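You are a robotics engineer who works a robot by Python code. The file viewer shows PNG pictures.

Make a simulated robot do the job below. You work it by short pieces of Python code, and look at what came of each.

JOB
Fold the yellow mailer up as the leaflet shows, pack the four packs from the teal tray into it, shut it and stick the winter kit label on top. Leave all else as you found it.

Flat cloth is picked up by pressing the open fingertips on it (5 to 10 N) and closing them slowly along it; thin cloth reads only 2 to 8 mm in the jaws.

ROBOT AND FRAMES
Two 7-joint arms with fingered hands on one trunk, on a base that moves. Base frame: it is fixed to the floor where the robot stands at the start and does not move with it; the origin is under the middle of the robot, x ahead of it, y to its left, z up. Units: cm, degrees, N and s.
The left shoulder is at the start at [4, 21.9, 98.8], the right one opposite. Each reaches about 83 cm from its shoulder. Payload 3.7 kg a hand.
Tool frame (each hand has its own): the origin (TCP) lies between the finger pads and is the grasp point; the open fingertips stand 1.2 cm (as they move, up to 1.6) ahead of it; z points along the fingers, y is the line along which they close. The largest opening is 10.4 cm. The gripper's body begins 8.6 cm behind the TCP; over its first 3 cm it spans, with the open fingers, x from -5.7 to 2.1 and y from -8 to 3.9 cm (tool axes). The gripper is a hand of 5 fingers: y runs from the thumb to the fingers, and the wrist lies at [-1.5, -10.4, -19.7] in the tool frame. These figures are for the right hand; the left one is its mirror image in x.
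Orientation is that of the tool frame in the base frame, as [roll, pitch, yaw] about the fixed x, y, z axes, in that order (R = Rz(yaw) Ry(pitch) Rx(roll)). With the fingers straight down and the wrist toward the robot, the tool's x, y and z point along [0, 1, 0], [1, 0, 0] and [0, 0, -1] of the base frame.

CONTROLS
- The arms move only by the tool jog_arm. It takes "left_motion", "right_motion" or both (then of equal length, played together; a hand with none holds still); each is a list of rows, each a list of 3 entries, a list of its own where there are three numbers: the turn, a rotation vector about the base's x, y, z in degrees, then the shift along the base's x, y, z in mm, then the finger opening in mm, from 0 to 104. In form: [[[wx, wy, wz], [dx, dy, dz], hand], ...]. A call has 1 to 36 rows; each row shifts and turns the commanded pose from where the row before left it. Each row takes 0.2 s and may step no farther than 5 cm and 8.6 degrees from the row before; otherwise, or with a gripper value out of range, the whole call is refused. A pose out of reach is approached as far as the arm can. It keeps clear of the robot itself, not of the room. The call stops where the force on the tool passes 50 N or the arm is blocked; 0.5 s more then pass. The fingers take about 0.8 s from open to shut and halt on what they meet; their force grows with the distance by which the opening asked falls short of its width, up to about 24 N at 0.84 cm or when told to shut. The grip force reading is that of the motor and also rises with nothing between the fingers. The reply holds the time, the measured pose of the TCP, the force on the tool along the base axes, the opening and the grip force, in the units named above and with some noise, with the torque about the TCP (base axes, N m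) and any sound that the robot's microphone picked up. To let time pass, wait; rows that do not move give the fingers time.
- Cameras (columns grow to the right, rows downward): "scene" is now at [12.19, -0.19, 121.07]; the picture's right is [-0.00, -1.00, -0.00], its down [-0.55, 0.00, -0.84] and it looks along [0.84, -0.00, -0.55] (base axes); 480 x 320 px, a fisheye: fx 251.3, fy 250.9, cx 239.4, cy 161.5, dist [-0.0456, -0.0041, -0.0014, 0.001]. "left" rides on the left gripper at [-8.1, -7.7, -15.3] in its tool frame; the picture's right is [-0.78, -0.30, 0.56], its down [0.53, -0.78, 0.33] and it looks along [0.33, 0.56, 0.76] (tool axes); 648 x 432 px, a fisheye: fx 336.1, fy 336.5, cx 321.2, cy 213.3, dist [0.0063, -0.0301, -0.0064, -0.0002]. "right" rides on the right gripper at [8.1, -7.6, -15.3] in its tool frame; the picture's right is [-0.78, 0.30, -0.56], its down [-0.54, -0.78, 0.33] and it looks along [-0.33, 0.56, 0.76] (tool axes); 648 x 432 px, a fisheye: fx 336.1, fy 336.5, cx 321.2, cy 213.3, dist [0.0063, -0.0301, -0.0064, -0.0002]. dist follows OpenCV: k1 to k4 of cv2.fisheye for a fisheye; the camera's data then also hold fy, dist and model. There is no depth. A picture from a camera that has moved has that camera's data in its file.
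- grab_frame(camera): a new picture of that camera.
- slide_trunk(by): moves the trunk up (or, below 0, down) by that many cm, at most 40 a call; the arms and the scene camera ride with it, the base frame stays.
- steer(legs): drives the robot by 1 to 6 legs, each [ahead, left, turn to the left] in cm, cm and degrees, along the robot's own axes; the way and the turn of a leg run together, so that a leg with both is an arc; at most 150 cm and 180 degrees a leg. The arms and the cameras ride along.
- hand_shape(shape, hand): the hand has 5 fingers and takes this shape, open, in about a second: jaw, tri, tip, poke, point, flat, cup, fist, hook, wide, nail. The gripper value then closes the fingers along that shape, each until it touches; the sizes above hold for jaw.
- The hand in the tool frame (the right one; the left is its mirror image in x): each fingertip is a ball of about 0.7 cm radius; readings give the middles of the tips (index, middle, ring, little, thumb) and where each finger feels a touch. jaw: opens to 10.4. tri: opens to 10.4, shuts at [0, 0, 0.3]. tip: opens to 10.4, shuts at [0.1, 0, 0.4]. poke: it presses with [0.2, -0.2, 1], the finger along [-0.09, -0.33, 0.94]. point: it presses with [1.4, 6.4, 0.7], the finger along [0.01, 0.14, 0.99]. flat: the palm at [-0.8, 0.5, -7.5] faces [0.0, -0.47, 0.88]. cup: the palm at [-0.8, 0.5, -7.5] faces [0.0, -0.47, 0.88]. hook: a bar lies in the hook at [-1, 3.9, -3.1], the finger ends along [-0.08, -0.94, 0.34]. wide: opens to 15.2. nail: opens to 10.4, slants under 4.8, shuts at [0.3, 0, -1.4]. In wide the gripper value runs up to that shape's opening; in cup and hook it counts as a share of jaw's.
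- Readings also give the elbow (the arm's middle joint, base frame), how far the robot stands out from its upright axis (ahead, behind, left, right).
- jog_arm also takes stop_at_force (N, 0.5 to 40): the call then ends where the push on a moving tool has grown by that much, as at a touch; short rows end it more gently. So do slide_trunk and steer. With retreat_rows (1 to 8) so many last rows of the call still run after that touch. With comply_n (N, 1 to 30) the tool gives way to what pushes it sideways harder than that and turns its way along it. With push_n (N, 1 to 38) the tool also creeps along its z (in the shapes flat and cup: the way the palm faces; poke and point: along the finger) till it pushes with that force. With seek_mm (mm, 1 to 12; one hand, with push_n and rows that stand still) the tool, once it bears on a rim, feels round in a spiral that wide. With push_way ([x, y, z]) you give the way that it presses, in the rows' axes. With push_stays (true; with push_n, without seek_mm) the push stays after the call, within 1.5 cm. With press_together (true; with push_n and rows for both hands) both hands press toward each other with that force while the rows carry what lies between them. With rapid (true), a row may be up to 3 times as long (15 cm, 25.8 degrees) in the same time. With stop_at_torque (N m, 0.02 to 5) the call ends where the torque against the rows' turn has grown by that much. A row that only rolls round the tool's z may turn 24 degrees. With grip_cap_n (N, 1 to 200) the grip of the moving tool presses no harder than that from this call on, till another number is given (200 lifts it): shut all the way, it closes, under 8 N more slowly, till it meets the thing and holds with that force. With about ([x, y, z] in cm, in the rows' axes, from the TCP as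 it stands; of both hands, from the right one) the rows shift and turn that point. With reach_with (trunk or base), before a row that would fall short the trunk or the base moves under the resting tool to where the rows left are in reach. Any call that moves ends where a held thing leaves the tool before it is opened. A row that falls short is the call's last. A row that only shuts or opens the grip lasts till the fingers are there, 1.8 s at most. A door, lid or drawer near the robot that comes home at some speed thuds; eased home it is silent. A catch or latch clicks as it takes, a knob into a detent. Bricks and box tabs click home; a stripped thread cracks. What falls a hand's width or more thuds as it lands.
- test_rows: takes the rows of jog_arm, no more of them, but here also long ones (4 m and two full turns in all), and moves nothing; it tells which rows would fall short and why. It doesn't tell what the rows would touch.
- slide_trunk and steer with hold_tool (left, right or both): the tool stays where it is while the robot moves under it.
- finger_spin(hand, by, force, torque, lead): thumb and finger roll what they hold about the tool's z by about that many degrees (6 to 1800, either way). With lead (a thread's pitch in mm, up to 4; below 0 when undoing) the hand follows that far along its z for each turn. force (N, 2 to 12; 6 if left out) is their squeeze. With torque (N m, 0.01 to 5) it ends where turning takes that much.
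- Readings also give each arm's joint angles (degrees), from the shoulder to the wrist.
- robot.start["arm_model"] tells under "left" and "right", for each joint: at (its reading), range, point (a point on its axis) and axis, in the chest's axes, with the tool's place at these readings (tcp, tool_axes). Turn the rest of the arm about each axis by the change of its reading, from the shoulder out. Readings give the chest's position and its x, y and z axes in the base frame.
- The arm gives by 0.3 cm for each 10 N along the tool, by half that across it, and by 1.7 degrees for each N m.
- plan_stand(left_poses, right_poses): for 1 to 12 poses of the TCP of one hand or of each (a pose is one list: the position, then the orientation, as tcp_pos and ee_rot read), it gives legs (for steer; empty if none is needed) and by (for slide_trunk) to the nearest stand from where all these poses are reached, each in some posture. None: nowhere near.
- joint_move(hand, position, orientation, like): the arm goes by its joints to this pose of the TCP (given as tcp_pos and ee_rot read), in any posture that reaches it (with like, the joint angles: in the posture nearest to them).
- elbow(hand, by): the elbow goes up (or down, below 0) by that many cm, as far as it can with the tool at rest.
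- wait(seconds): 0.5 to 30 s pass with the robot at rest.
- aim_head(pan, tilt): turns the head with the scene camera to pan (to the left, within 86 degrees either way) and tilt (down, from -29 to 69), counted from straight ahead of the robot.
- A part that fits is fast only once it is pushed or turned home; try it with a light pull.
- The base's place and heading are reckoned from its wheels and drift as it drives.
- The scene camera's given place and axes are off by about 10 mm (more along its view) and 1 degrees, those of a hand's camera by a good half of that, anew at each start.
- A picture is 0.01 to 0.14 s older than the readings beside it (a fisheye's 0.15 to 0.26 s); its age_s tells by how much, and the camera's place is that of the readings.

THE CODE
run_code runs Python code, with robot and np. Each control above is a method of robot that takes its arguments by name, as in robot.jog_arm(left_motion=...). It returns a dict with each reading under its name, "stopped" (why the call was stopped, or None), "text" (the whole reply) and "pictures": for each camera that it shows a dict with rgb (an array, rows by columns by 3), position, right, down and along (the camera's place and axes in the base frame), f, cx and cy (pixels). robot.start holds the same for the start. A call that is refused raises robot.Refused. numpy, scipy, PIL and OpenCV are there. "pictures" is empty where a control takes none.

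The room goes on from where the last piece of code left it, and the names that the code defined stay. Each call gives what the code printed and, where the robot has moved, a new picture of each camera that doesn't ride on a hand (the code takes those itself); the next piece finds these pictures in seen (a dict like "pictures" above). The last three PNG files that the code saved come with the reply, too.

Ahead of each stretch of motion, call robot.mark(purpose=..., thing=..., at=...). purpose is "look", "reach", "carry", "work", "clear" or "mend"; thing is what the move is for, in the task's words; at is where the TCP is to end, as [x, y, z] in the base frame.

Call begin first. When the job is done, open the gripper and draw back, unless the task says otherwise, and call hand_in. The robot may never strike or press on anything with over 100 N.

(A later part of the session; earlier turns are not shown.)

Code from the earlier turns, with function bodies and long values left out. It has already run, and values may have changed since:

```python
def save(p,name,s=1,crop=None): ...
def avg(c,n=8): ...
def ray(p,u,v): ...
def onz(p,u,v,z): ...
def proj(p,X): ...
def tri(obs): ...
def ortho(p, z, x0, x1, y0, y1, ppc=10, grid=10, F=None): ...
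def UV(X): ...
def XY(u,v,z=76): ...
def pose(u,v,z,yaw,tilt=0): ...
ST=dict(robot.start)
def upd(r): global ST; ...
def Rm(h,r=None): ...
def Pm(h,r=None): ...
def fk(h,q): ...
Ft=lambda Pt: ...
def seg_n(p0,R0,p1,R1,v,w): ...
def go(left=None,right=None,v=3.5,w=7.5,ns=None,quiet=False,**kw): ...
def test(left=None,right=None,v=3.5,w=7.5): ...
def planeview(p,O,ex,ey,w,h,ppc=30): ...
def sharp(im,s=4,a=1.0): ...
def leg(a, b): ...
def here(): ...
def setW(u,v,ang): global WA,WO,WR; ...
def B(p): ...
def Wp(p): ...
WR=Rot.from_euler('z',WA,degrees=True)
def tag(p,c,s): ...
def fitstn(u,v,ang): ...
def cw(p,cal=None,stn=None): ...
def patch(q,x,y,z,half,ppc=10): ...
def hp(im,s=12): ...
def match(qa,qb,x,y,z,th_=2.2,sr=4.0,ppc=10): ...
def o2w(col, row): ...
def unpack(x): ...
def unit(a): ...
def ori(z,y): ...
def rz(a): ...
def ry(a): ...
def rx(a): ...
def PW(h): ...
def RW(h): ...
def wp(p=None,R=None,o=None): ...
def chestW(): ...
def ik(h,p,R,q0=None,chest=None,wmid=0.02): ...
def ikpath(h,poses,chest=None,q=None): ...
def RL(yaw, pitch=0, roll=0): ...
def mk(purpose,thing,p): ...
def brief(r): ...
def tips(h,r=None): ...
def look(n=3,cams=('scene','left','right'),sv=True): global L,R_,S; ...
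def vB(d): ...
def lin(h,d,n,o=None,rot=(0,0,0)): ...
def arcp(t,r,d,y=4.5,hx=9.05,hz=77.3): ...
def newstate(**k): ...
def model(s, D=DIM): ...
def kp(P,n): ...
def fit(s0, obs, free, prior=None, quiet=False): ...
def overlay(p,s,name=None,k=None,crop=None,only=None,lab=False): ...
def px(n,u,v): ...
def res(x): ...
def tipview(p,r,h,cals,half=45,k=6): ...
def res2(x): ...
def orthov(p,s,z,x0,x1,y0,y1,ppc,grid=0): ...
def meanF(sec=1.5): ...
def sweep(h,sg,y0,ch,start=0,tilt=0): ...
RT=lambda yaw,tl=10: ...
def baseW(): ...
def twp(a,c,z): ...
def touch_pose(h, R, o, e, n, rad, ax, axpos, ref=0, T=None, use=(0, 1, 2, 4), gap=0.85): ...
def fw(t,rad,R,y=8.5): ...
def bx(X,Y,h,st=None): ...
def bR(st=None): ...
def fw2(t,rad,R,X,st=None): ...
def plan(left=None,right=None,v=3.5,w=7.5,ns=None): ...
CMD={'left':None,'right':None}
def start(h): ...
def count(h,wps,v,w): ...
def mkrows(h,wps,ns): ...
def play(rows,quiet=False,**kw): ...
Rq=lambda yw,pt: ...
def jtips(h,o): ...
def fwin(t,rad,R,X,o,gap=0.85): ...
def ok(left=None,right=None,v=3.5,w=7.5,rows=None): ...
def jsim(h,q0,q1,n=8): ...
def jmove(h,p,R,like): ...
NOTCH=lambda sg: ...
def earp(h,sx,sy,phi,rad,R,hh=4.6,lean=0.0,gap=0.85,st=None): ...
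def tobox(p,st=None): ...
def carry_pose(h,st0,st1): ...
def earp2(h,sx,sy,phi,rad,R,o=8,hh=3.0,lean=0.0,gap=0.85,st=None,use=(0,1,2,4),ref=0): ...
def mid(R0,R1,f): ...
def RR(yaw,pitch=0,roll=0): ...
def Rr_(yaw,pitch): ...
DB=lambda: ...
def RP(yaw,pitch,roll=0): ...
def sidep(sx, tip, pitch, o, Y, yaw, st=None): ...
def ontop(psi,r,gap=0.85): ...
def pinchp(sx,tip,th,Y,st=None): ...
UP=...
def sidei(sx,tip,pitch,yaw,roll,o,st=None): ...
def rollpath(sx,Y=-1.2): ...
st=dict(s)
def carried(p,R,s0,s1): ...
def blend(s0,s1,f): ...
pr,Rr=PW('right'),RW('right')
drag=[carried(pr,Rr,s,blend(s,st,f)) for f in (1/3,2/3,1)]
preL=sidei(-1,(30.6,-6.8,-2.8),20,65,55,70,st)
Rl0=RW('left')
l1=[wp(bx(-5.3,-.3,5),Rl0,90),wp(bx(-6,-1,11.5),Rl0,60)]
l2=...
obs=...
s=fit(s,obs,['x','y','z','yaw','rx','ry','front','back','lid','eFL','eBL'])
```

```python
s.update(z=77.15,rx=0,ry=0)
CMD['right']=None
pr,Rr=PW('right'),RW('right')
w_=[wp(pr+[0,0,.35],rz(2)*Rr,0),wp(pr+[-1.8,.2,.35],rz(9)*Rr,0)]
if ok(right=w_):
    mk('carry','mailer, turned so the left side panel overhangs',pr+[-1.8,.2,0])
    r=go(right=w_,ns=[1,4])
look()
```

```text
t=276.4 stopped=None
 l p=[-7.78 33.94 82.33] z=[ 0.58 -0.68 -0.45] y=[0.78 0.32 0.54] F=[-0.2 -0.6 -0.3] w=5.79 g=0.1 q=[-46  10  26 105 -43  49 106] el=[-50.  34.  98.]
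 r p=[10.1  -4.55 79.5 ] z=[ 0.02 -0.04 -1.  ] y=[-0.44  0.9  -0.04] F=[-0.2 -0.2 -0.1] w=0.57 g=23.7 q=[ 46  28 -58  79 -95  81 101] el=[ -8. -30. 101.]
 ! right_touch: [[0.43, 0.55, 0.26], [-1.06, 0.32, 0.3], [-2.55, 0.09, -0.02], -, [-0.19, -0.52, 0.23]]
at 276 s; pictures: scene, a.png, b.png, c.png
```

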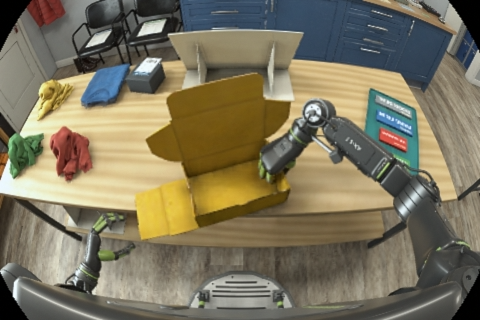

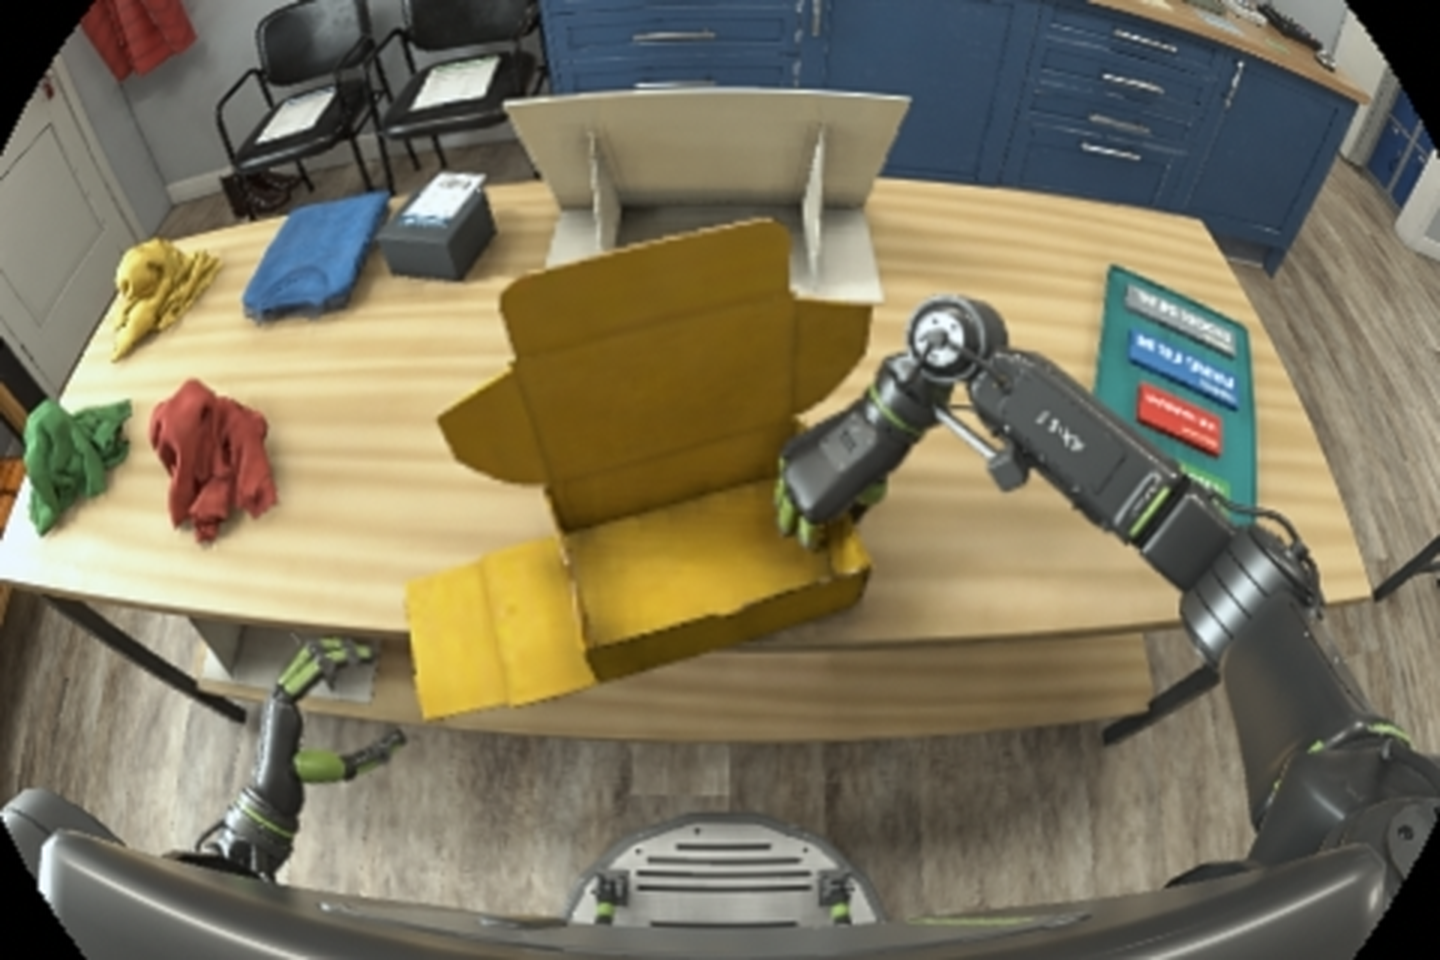

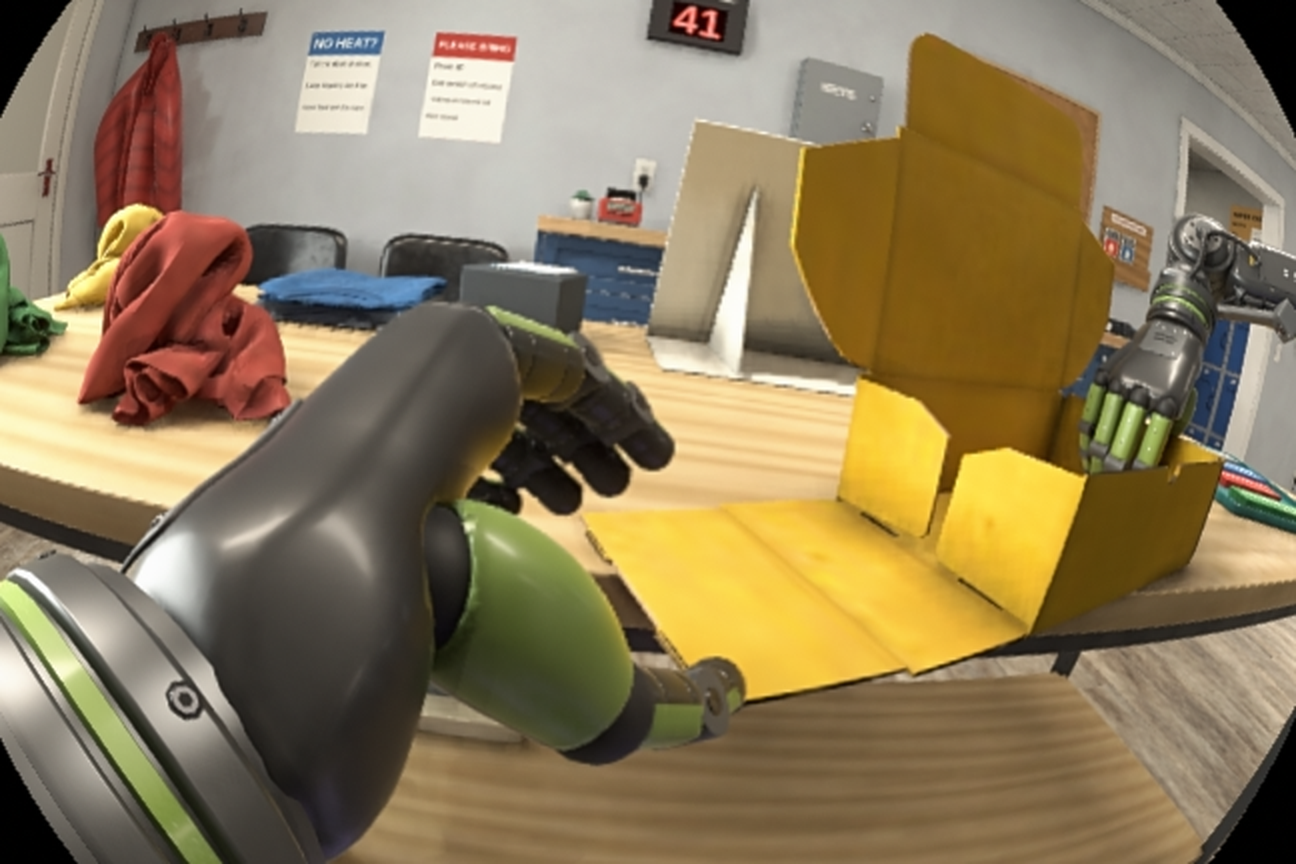

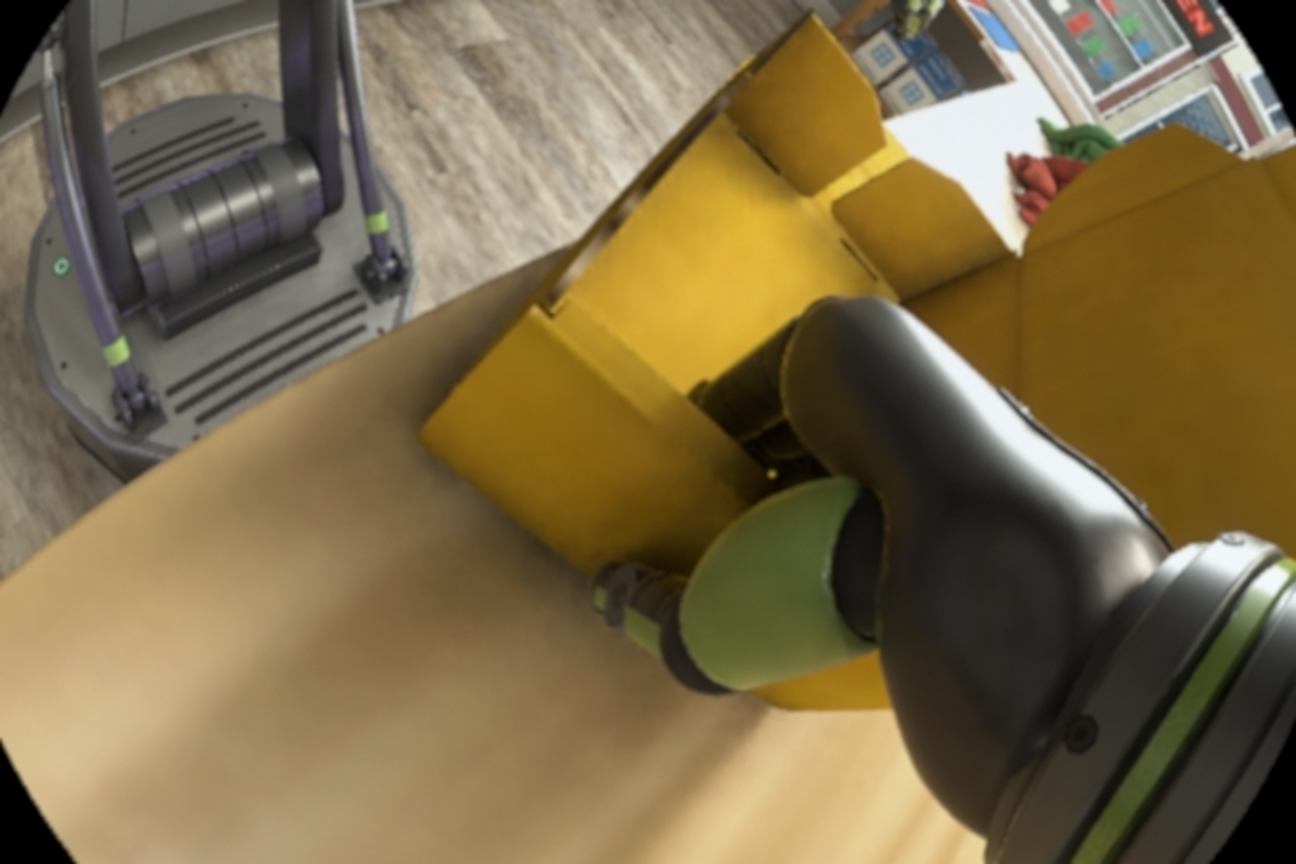

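```python
s.update(x=7.3,y=6.9,yaw=-71)
obs=[(S,('siL',1),424,720),(S,('siL',2),406,584),(S,('dL',5),438,417),(S,('dR',5),871,308),(S,('front',2),870,565),(S,('front',0),598,681),
(L,('siL',2),584,514),(L,('front',0),1030,634),(L,('front',1),1087,476),(L,('front',2),1222,459),(L,('dL',5),804,148),(L,('back',1),862,376),(L,('eBL',2),949,435),(L,('eFL',2),963,456),
(R_,('soR',0),420,434),(R_,('soR',1),533,305),(R_,('front',1),812,11),(R_,('back',1),1017,256),(R_,('eFL',1),811,196),(R_,('eBL',1),832,205)]
s=fit(s,obs,['x','y','yaw','front','back','lid','eFL','eBL'])
CMD['right']=None
pr,Rr=PW('right'),RW('right'); q=tobox(pr); print(q)
mk('clear','right side wall of the mailer',bx(q[0]-.3,q[1],10.5))
r=go(right=[wp(pr+[0,0,-.1],Rr,45),wp(bx(q[0]-.3,q[1],6),Rr,50)],ns=[2,2])
look()
```

```text
{'x': 7.6, 'y': 7.0, 'yaw': -71.8, 'front': 89.7, 'back': 84.5, 'lid': 3.0, 'eFL': 93.1, 'eBL': 94.7}
res [1.2 0.7 0.4 1.3 0.8 0.8 2.5 1.9 1.  2.3 0.4 2.3 0.8 0.3 0.9 1.4 1.4 1.8
 1.2 0.8]
[11.72036416 -1.26137682  2.35      ]
t=278.6 stopped=None
 l p=[-7.79 33.94 82.33] z=[ 0.58 -0.68 -0.45] y=[0.78 0.32 0.54] F=[ 1.5 -0.7 -0.3] w=5.79 g=0.0 q=[-46  10  26 105 -43  49 106] el=[-50.  34.  98.]
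 r p=[ 9.96 -4.38 82.93] z=[ 0.02 -0.04 -1.  ] y=[-0.44  0.9  -0.04] F=[0.9 0.1 0. ] w=4.88 g=0.0 q=[ 48  30 -56  84 -94  84 106] el=[ -7. -31. 102.]
at 279 s; pictures: scene, a.png, b.png, c.png
```

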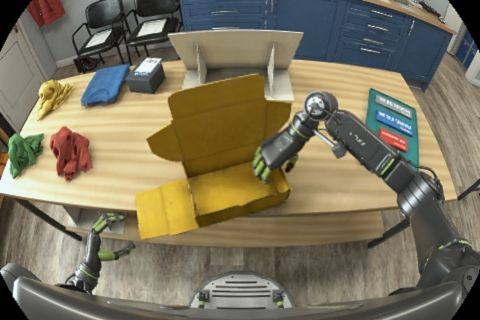

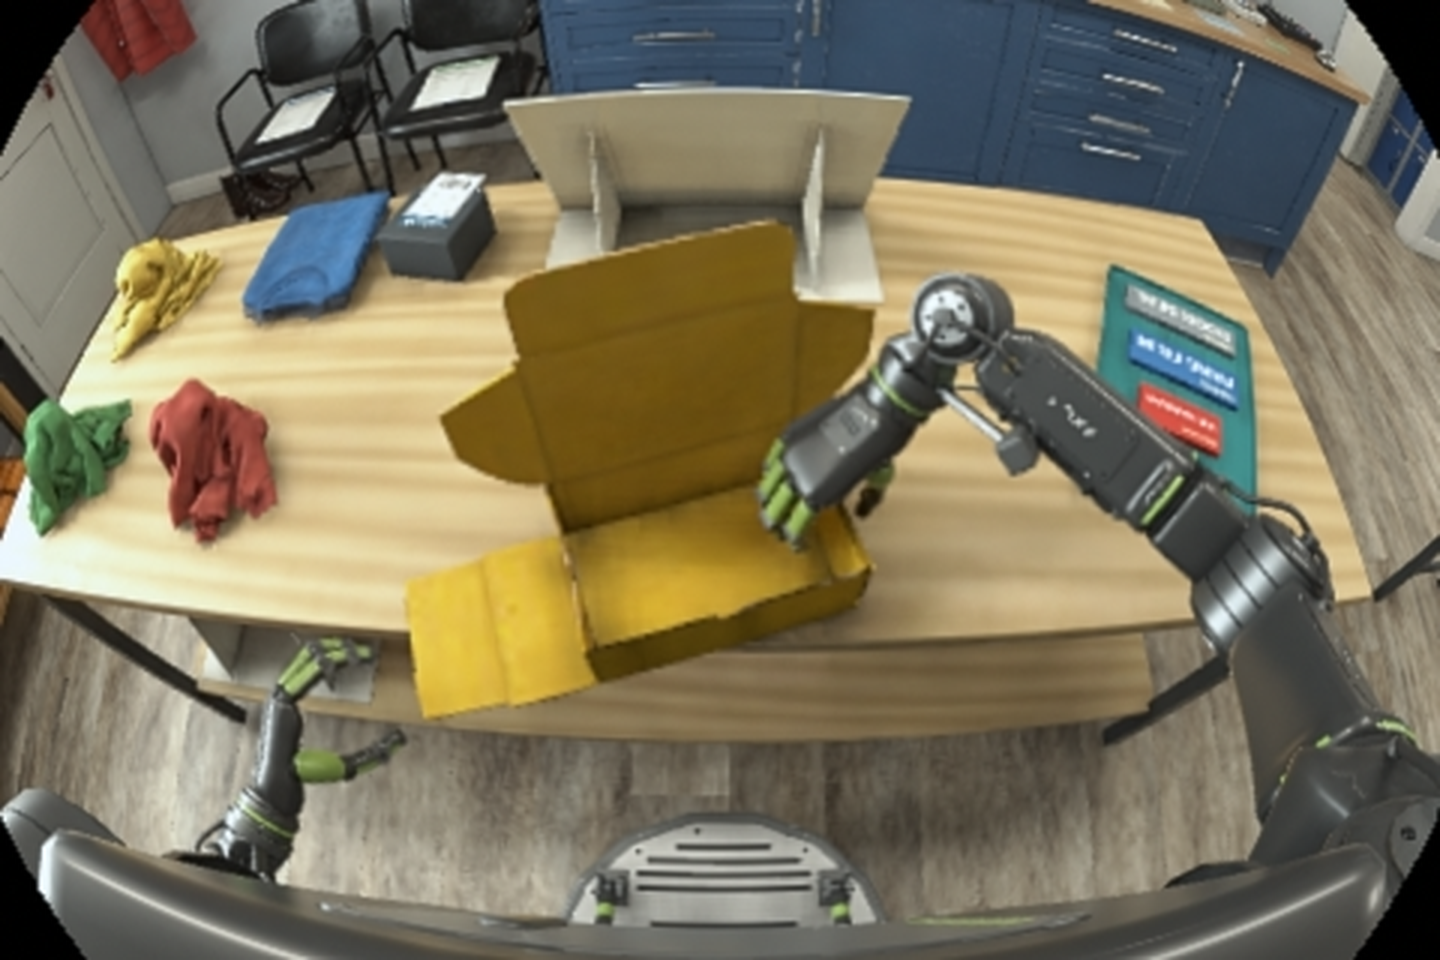

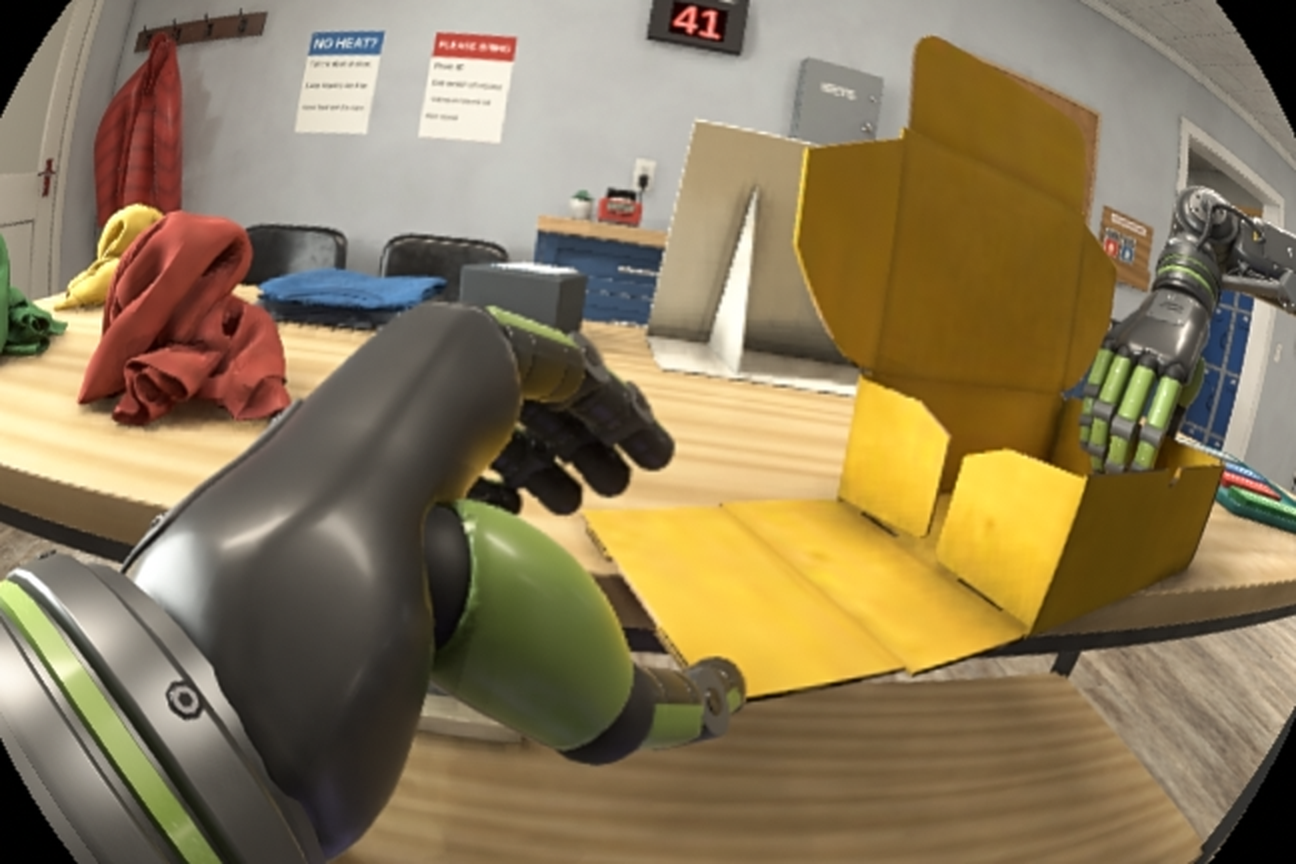

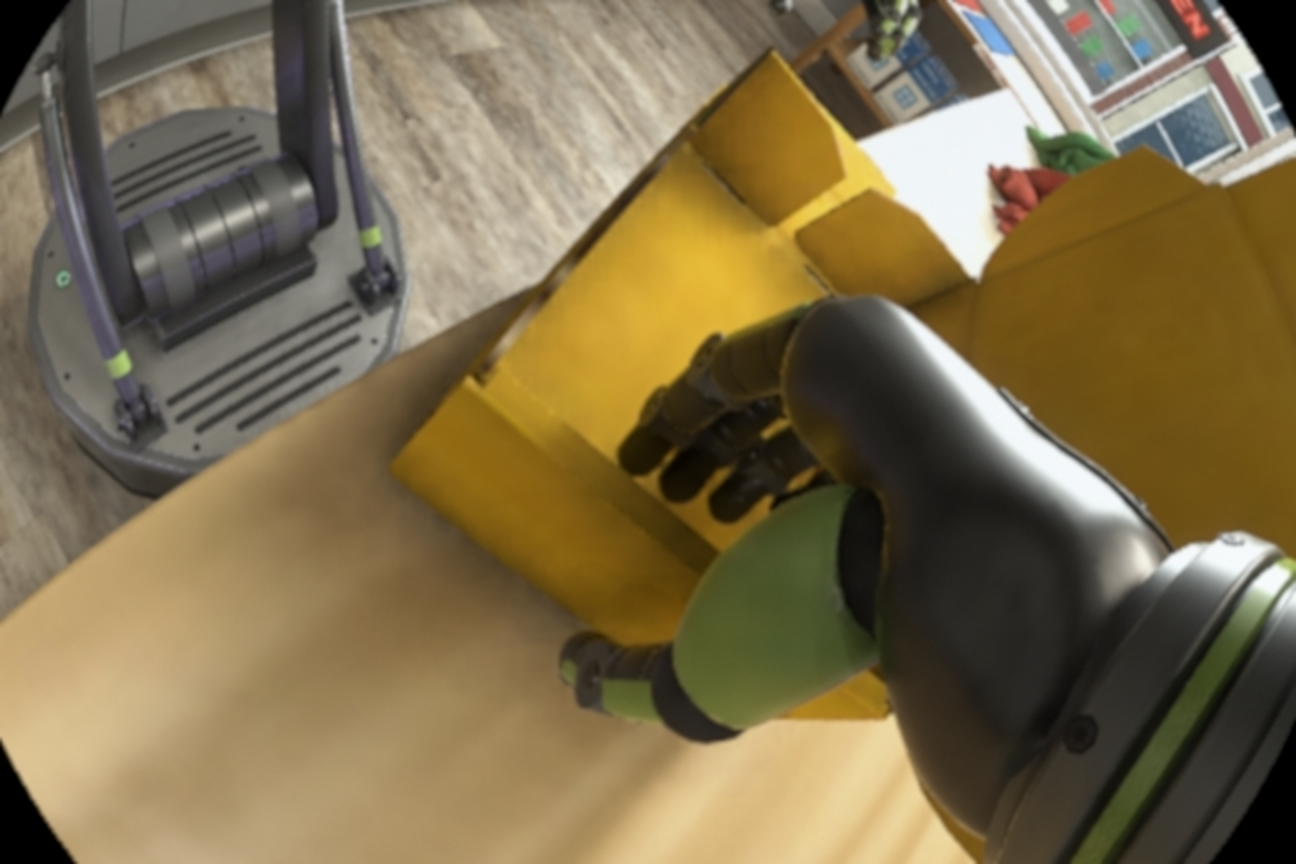

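```python
s['y']-=0.1
Rh=bR()*RP(72,90)
rw=[wp(bx(11,-1.3,10.3),RW('right'),55),wp(bx(5.5,-1.5,10.3),Rh,95),wp(bx(4.2,-1.5,5),Rh,104),wp(bx(4.2,-1.5,1.45),Rh,104)]
UPIL=[((25.4,-4.3,-2.8),20,65,55,70),((25.0,-4.3,2.0),22,67,50,70),((23.2,-4.3,6.8),27,73,35,70),((19.9,-4.0,9.9),34,82,15,70)]
preL=sidei(-1,(30.8,-5.6,-2.8),20,65,55,70)
pl,Rl=PW('left'),RW('left')
lw=[wp(pl+[-1,1.0,-2],mid(Rl,preL[1],.4),64),wp(preL[0]+[0,.5,5],mid(Rl,preL[1],.7),70),wp(preL[0]+[0,0,2],preL[1],70),wp(*preL)]
print(tobox(tips('left')).round(1),tobox(preL[0]).round(1))
def leftwall():
    UL=[sidei(-1,*a) for a in UPIL]+[sidep(-1,*a) for a in UP[4:]]
    ROL=[pinchp(-1,ontop(psi,r_),th,-1.2)[0] for psi,r_,th in ((75,4.7,(13.0,4.8)),(90,4.7,(12.9,4.6)),(105,4.7,(12.9,4.5)),(120,4.7,(12.9,4.3)),(135,4.9,(12.9,3.9)),(147,5.6,(12.9,3.1)),(158,6.3,(12.95,2.3)))]
    fin=pinchp(-1,(10.3,1.75),(12.85,2.05),-1.2)[0]
    return UL,ROL,fin
UL,ROL,fin=leftwall()
q=ikpath('right',[(Wp(p),WR.inv()*R) for p,R,o in rw])
ikpath('left',[(p,R) for p,R,o in [preL]+UL+ROL+[fin]])
print(ok(lw,rw)); print(ok(lw+[wp(*a) for a in UL+ROL+[fin]],rw))
```

```text
[[-30.1  -3.3   7.4]
 [-31.   -2.5   6.2]
 [-32.4  -1.8   5.2]
 [-34.1  -1.6   4.8]
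 [-30.   -9.2   3.1]] [-30.7  -9.   -5.4]
[ 9.8 -4.  87.4] [ 65.  36. -78.  88. -77.  73. 109.] err 0.00 elbow [ -4. -34. 110.] wrist [ 15. -12. 108.]
[ 7.9  1.2 87.4] [ 59.  37. -75. 102. -95.  59. 146.] err 0.00 elbow [ -6. -34. 108.] wrist [  9.  -9. 107.]
[ 7.5  2.4 82.2] [  50.   33.  -72.   97. -101.   57.  143.] err 0.00 elbow [ -7. -32. 104.] wrist [  9.  -8. 102.]
[ 7.5  2.4 78.6] [  45.   31.  -70.   92. -103.   56.  138.] err 0.00 elbow [ -8. -31. 102.] wrist [ 9. -8. 98.]
[-10.5  33.3  71.8] [-36.  12.  15.  72. -23.  64.  82.] err 0.00 elbow [-46.  34.  95.] wrist [-30.  43.  72.]
[-7.6 28.5 71.8] [-35.  17.  -0.  76.  -8.  55.  69.] err 0.00 elbow [-45.  36.  95.] wrist [-28.  39.  72.]
[-7.4 28.6 76.4] [-41.  29.  -7.  89.   5.  49.  58.] err 0.00 elbow [-46.  42.  98.] wrist [-27.  40.  76.]
[-6.4 28.2 80.8] [-39.  48. -16.  98.  16.  49.  42.] err 0.00 elbow [-42.  50. 103.] wrist [-23.  43.  81.]
[-4.  26.7 83.8] [-18.  68. -37. 101.  17.  50.  32.] err 0.00 elbow [-32.  56. 108.] wrist [-15.  46.  86.]
[-1.2 24.1 86.1] [  4.  69. -47. 101.  -4.  49.  45.] err 0.00 elbow [-28.  56. 108.] wrist [-7. 45. 91.]
[ 1.3 21.7 87. ] [ 11.  67. -51. 103.  -9.  43.  52.] err 0.00 elbow [-26.  56. 107.] wrist [-4. 43. 92.]
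[ 2.2 19.6 87.2] [ 15.  65. -54. 105. -13.  37.  57.] err 0.00 elbow [-25.  55. 107.] wrist [-3. 40. 93.]
[ 2.9 17.6 85.9] [ 18.  62. -57. 105. -18.  33.  61.] err 0.00 elbow [-23.  54. 105.] wrist [-2. 38. 93.]
[ 3.2 16.4 85. ] [ 17.  58. -55. 102. -17.  35.  59.] err 0.00 elbow [-23.  53. 104.] wrist [-2. 37. 91.]
[ 3.3 16.1 84.3] [ 24.  60. -63. 105. -26.  27.  69.] err 0.00 elbow [-22.  54. 105.] wrist [-2. 36. 93.]
[ 3.4 16.  83.6] [ 37.  62. -75. 109. -40.  20.  86.] err 0.00 elbow [-19.  54. 108.] wrist [-1. 35. 95.]
[ 3.3 16.1 82.9] [ 52.  61. -92. 111. -57.  14. 109.] err 0.00 elbow [-16.  54. 110.] wrist [-1. 33. 97.]
[ 3.3 16.3 82.1] [ 43.  59. -78. 113. -92.  25. 141.] err 0.00 elbow [-17.  53. 108.] wrist [-0. 31. 98.]
[ 3.3 16.4 80.9] [  22.   50.  -50.  112. -107.   46.  146.] err 0.00 elbow [-20.  50. 101.] wrist [ 0. 30. 99.]
[ 3.2 16.6 79.9] [  13.   39.  -35.  112. -117.   63.  144.] err 0.00 elbow [-22.  46.  96.] wrist [ 1. 28. 99.]
[ 2.9 17.5 79.4] [  13.   35.  -32.  112. -124.   72.  146.] err 0.00 elbow [-22.  44.  95.] wrist [  1.  27. 100.]
True
True
at 279 s; pictures: scene
```

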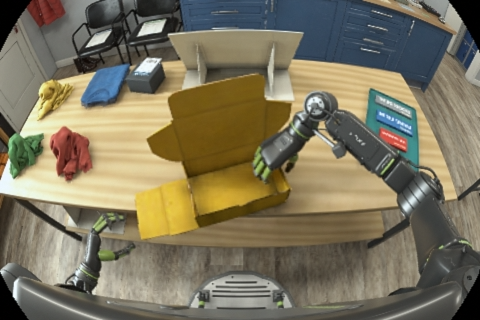

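```python
mk('reach','left side panel of the mailer, other hand to the floor',preL[0])
r=go(lw,rw,ns=[2,4,2,3])
mk('work','mailer floor, hold it down',bx(4.2,-1.5,1.2))
r=play({'right':lin('right',[0,0,0],5,104)},push_n=22,push_way=[0,0,-1],push_stays=True)
look()
```

```text
t=281.8 stopped=None
 l p=[-10.23  33.18  71.62] z=[ 0.64 -0.69 -0.34] y=[0.73 0.41 0.54] F=[-0.1 -0.1  0.9] w=6.89 g=0.1 q=[-36  12  15  72 -24  65  82] el=[-46.  34.  95.]
 r p=[ 7.32  2.55 78.74] z=[-0. -0. -1.] y=[-0.  1.  0.] F=[ 0.4 -0.6  0. ] w=9.82 g=0.0 q=[  38   28  -58   93 -110   64  136] el=[-10. -30.  98.]
t=283.3 stopped=None
 l p=[-10.46  33.09  71.62] z=[ 0.64 -0.69 -0.34] y=[0.73 0.41 0.54] F=[-0.8  0.3  0.1] w=6.89 g=0.1 q=[-36  12  15  72 -24  65  82] el=[-46.  34.  95.]
 r p=[ 7.45  2.74 78.19] z=[ 0.01  0.03 -1.  ] y=[-0.    1.    0.03] F=[-1.9 -5.4 20.5] w=9.66 g=0.1 q=[  37   28  -58   92 -109   62  134] el=[-11. -30.  98.]
 ! left_mean force: [0.13, -0.25, 0.2]
 ! right_mean force: [-0.62, 2.75, 14.08]
 ! right_still pressing with: 22
 ! right_touch: [-, [-0.77, 5.97, 1.18], -, -, [0.05, -6.17, 0.7]]
at 284 s; pictures: scene, a.png, b.png, c.png
```

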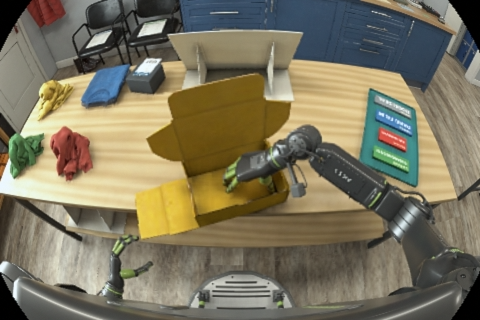

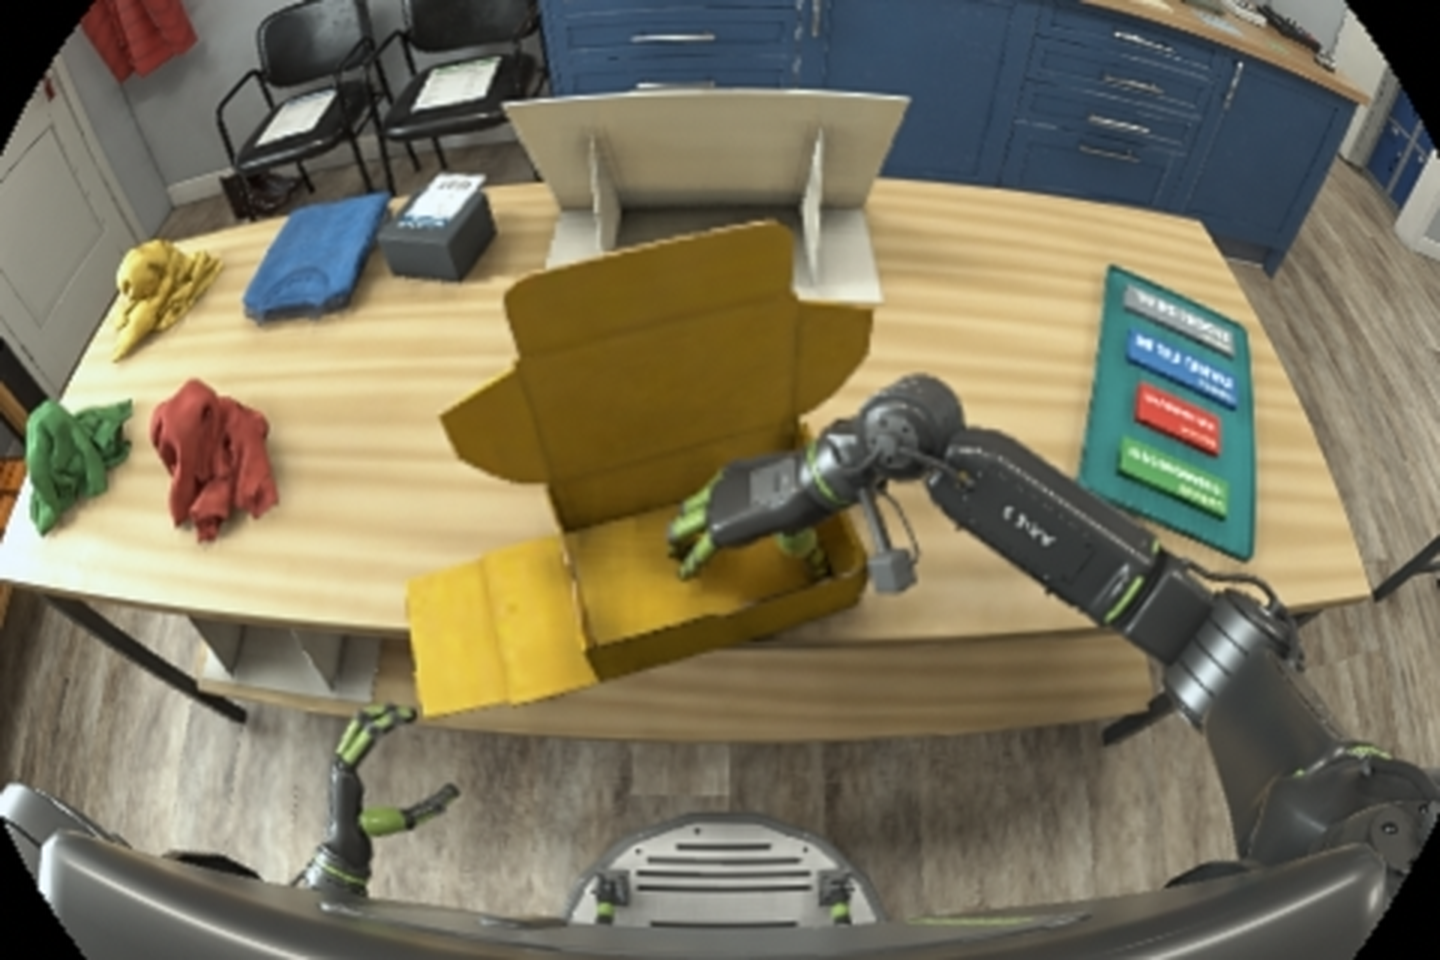

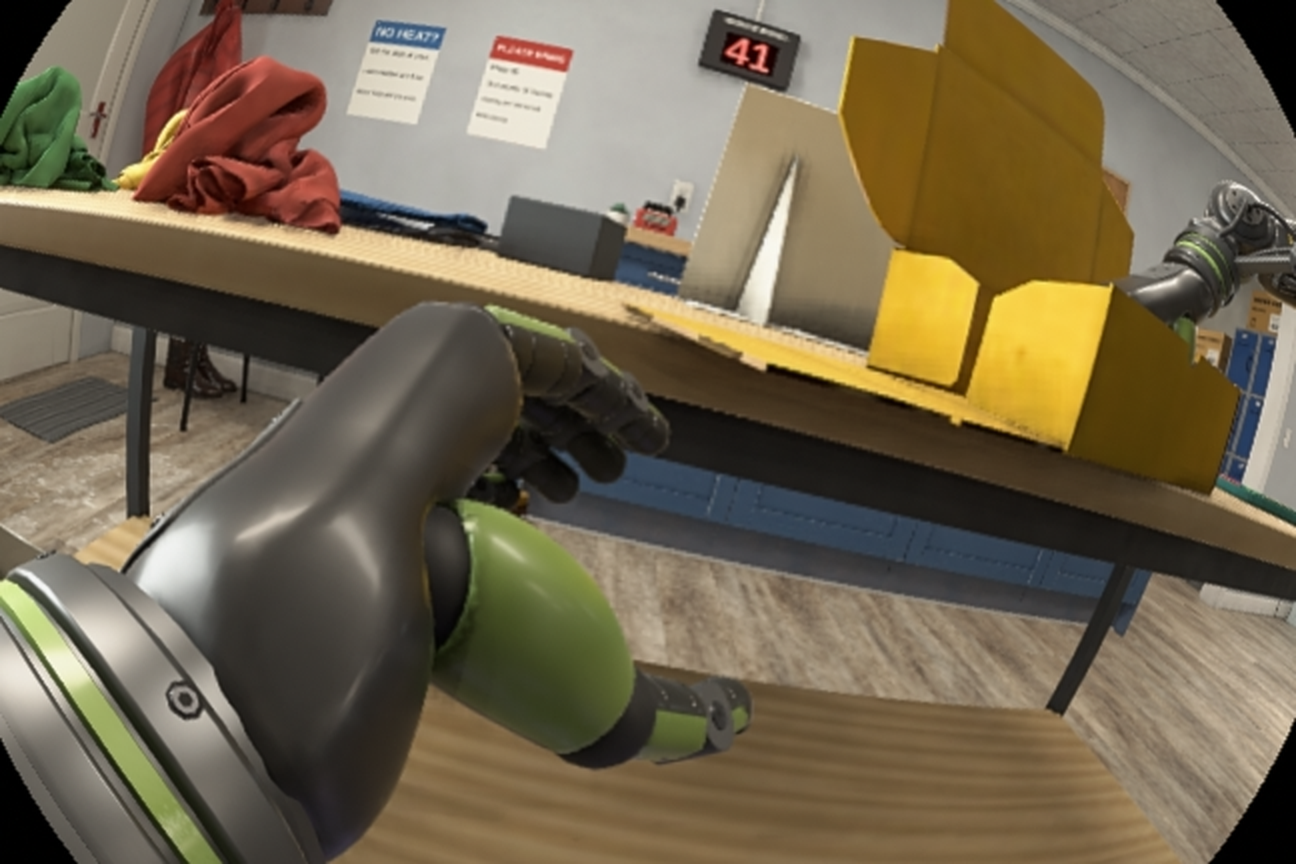

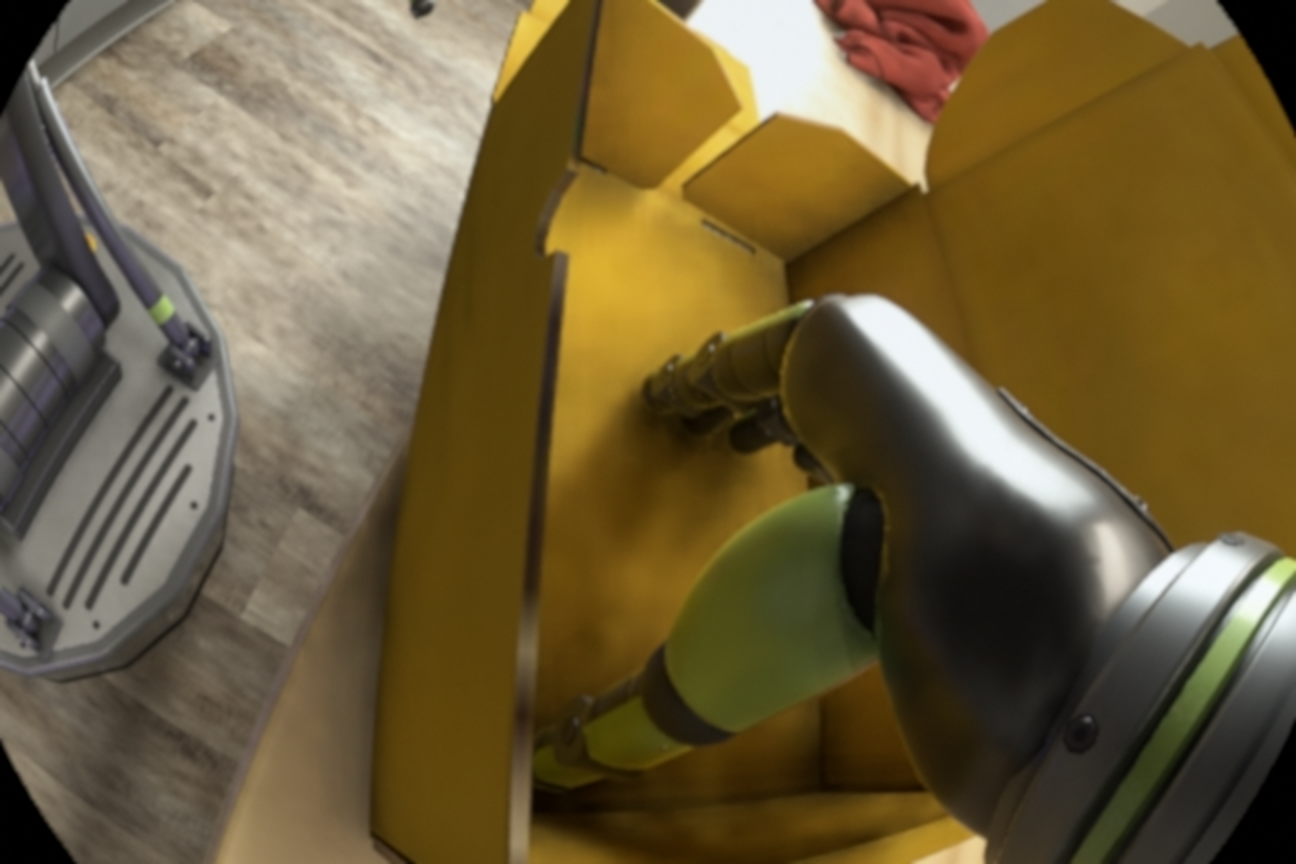

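```python
obs=[(S,('siL',1),425,719),(S,('siL',2),407,583),(S,('dL',5),440,415),(S,('dR',5),874,311),(S,('front',0),599,680),
(L,('siL',2),624,304),(L,('siL',1),766,368),(L,('front',0),1066,451),(L,('front',1),1114,285),(L,('dL',5),853,38),(L,('back',1),893,246),(L,('eBL',2),979,284),(L,('eFL',2),995,297),
(R_,'sLB0',754,251),(R_,'sLB1',703,221),(R_,('back',1),917,185),(R_,('eFL',1),653,188),(R_,('eBL',1),685,195),(R_,('eBL',2),777,114),(R_,('eFL',2),741,107),(R_,NOTCH(-1),572,172),(R_,NOTCH(1),561,254)]
s=fit(s,obs,['x','y','yaw','front','back','lid','eFL','eBL'])
UL,ROL,fin=leftwall()
wU=[wp(*a) for a in UL]; wR=[wp(*a) for a in ROL]
if ok(wU+wR):
    mk('work','left side wall of the mailer',fin[0])
    r=go(wU[:5],v=1.8,w=6)
    if not r['stopped'] and np.linalg.norm(r['left_ft_force'])<5:
        r=go(wU[5:]+wR[:5],v=1.1,w=4.5,stop_at_force=9)
look()
```

```text
{'x': 7.8, 'y': 6.9, 'yaw': -71.8, 'front': 88.9, 'back': 84.9, 'lid': 3.0, 'eFL': 93.4, 'eBL': 93.2}
res [1.4 0.9 0.4 1.8 0.7 2.9 1.8 1.2 0.9 0.8 1.3 1.2 0.3 0.8 1.2 0.5 1.3 1.9
 0.9 1.  1.  0.7]
t=290.5 stopped=None
 l p=[-1.16 24.2  86.17] z=[ 0.24 -0.73 -0.64] y=[ 0.2  -0.61  0.77] F=[-0.3  1.5 -0.6] w=6.84 g=0.1 q=[-17  46  -6 101 -43  60  76] el=[-35.  50.  99.]
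 r p=[ 7.36  2.7  78.27] z=[ 0.01  0.03 -1.  ] y=[-0.01  1.    0.03] F=[-4.  -6.6 23.4] w=9.53 g=0.0 q=[  37   28  -58   92 -108   63  133] el=[-11. -30.  98.]
 ! left_touch: [[-0.9, 4.53, 1.08], [1.1, 5.87, -0.39], -, -, -]
 ! right_still pressing with: 22
 ! right_touch: [-, [-0.75, 6.23, 1.25], -, -, [0.31, -6.38, 0.78]]
t=296.6 stopped=None
 l p=[ 3.42 16.25 82.33] z=[ 0.09 -0.26 -0.96] y=[ 0.31 -0.91  0.27] F=[-0.4  2.7  5. ] w=4.4 g=4.8 q=[  18   51  -44  113 -100   43  138] el=[-22.  50. 101.]
 r p=[ 7.38  2.66 78.25] z=[ 0.01  0.03 -1.  ] y=[-0.01  1.    0.03] F=[-3.6 -8.  22.6] w=9.33 g=0.2 q=[  37   28  -58   92 -109   63  134] el=[-11. -30.  98.]
 ! left_touch: [[-0.54, 2.38, 0.7], [1.33, 2.59, 0.96], -, -, [0.03, -2.21, 0.4]]
 ! right_still pressing with: 22
 ! right_touch: [-, [-0.79, 6.2, 1.08], -, -, [0.42, -6.39, 0.79]]
at 297 s; pictures: scene, a.png, b.png, c.png
```

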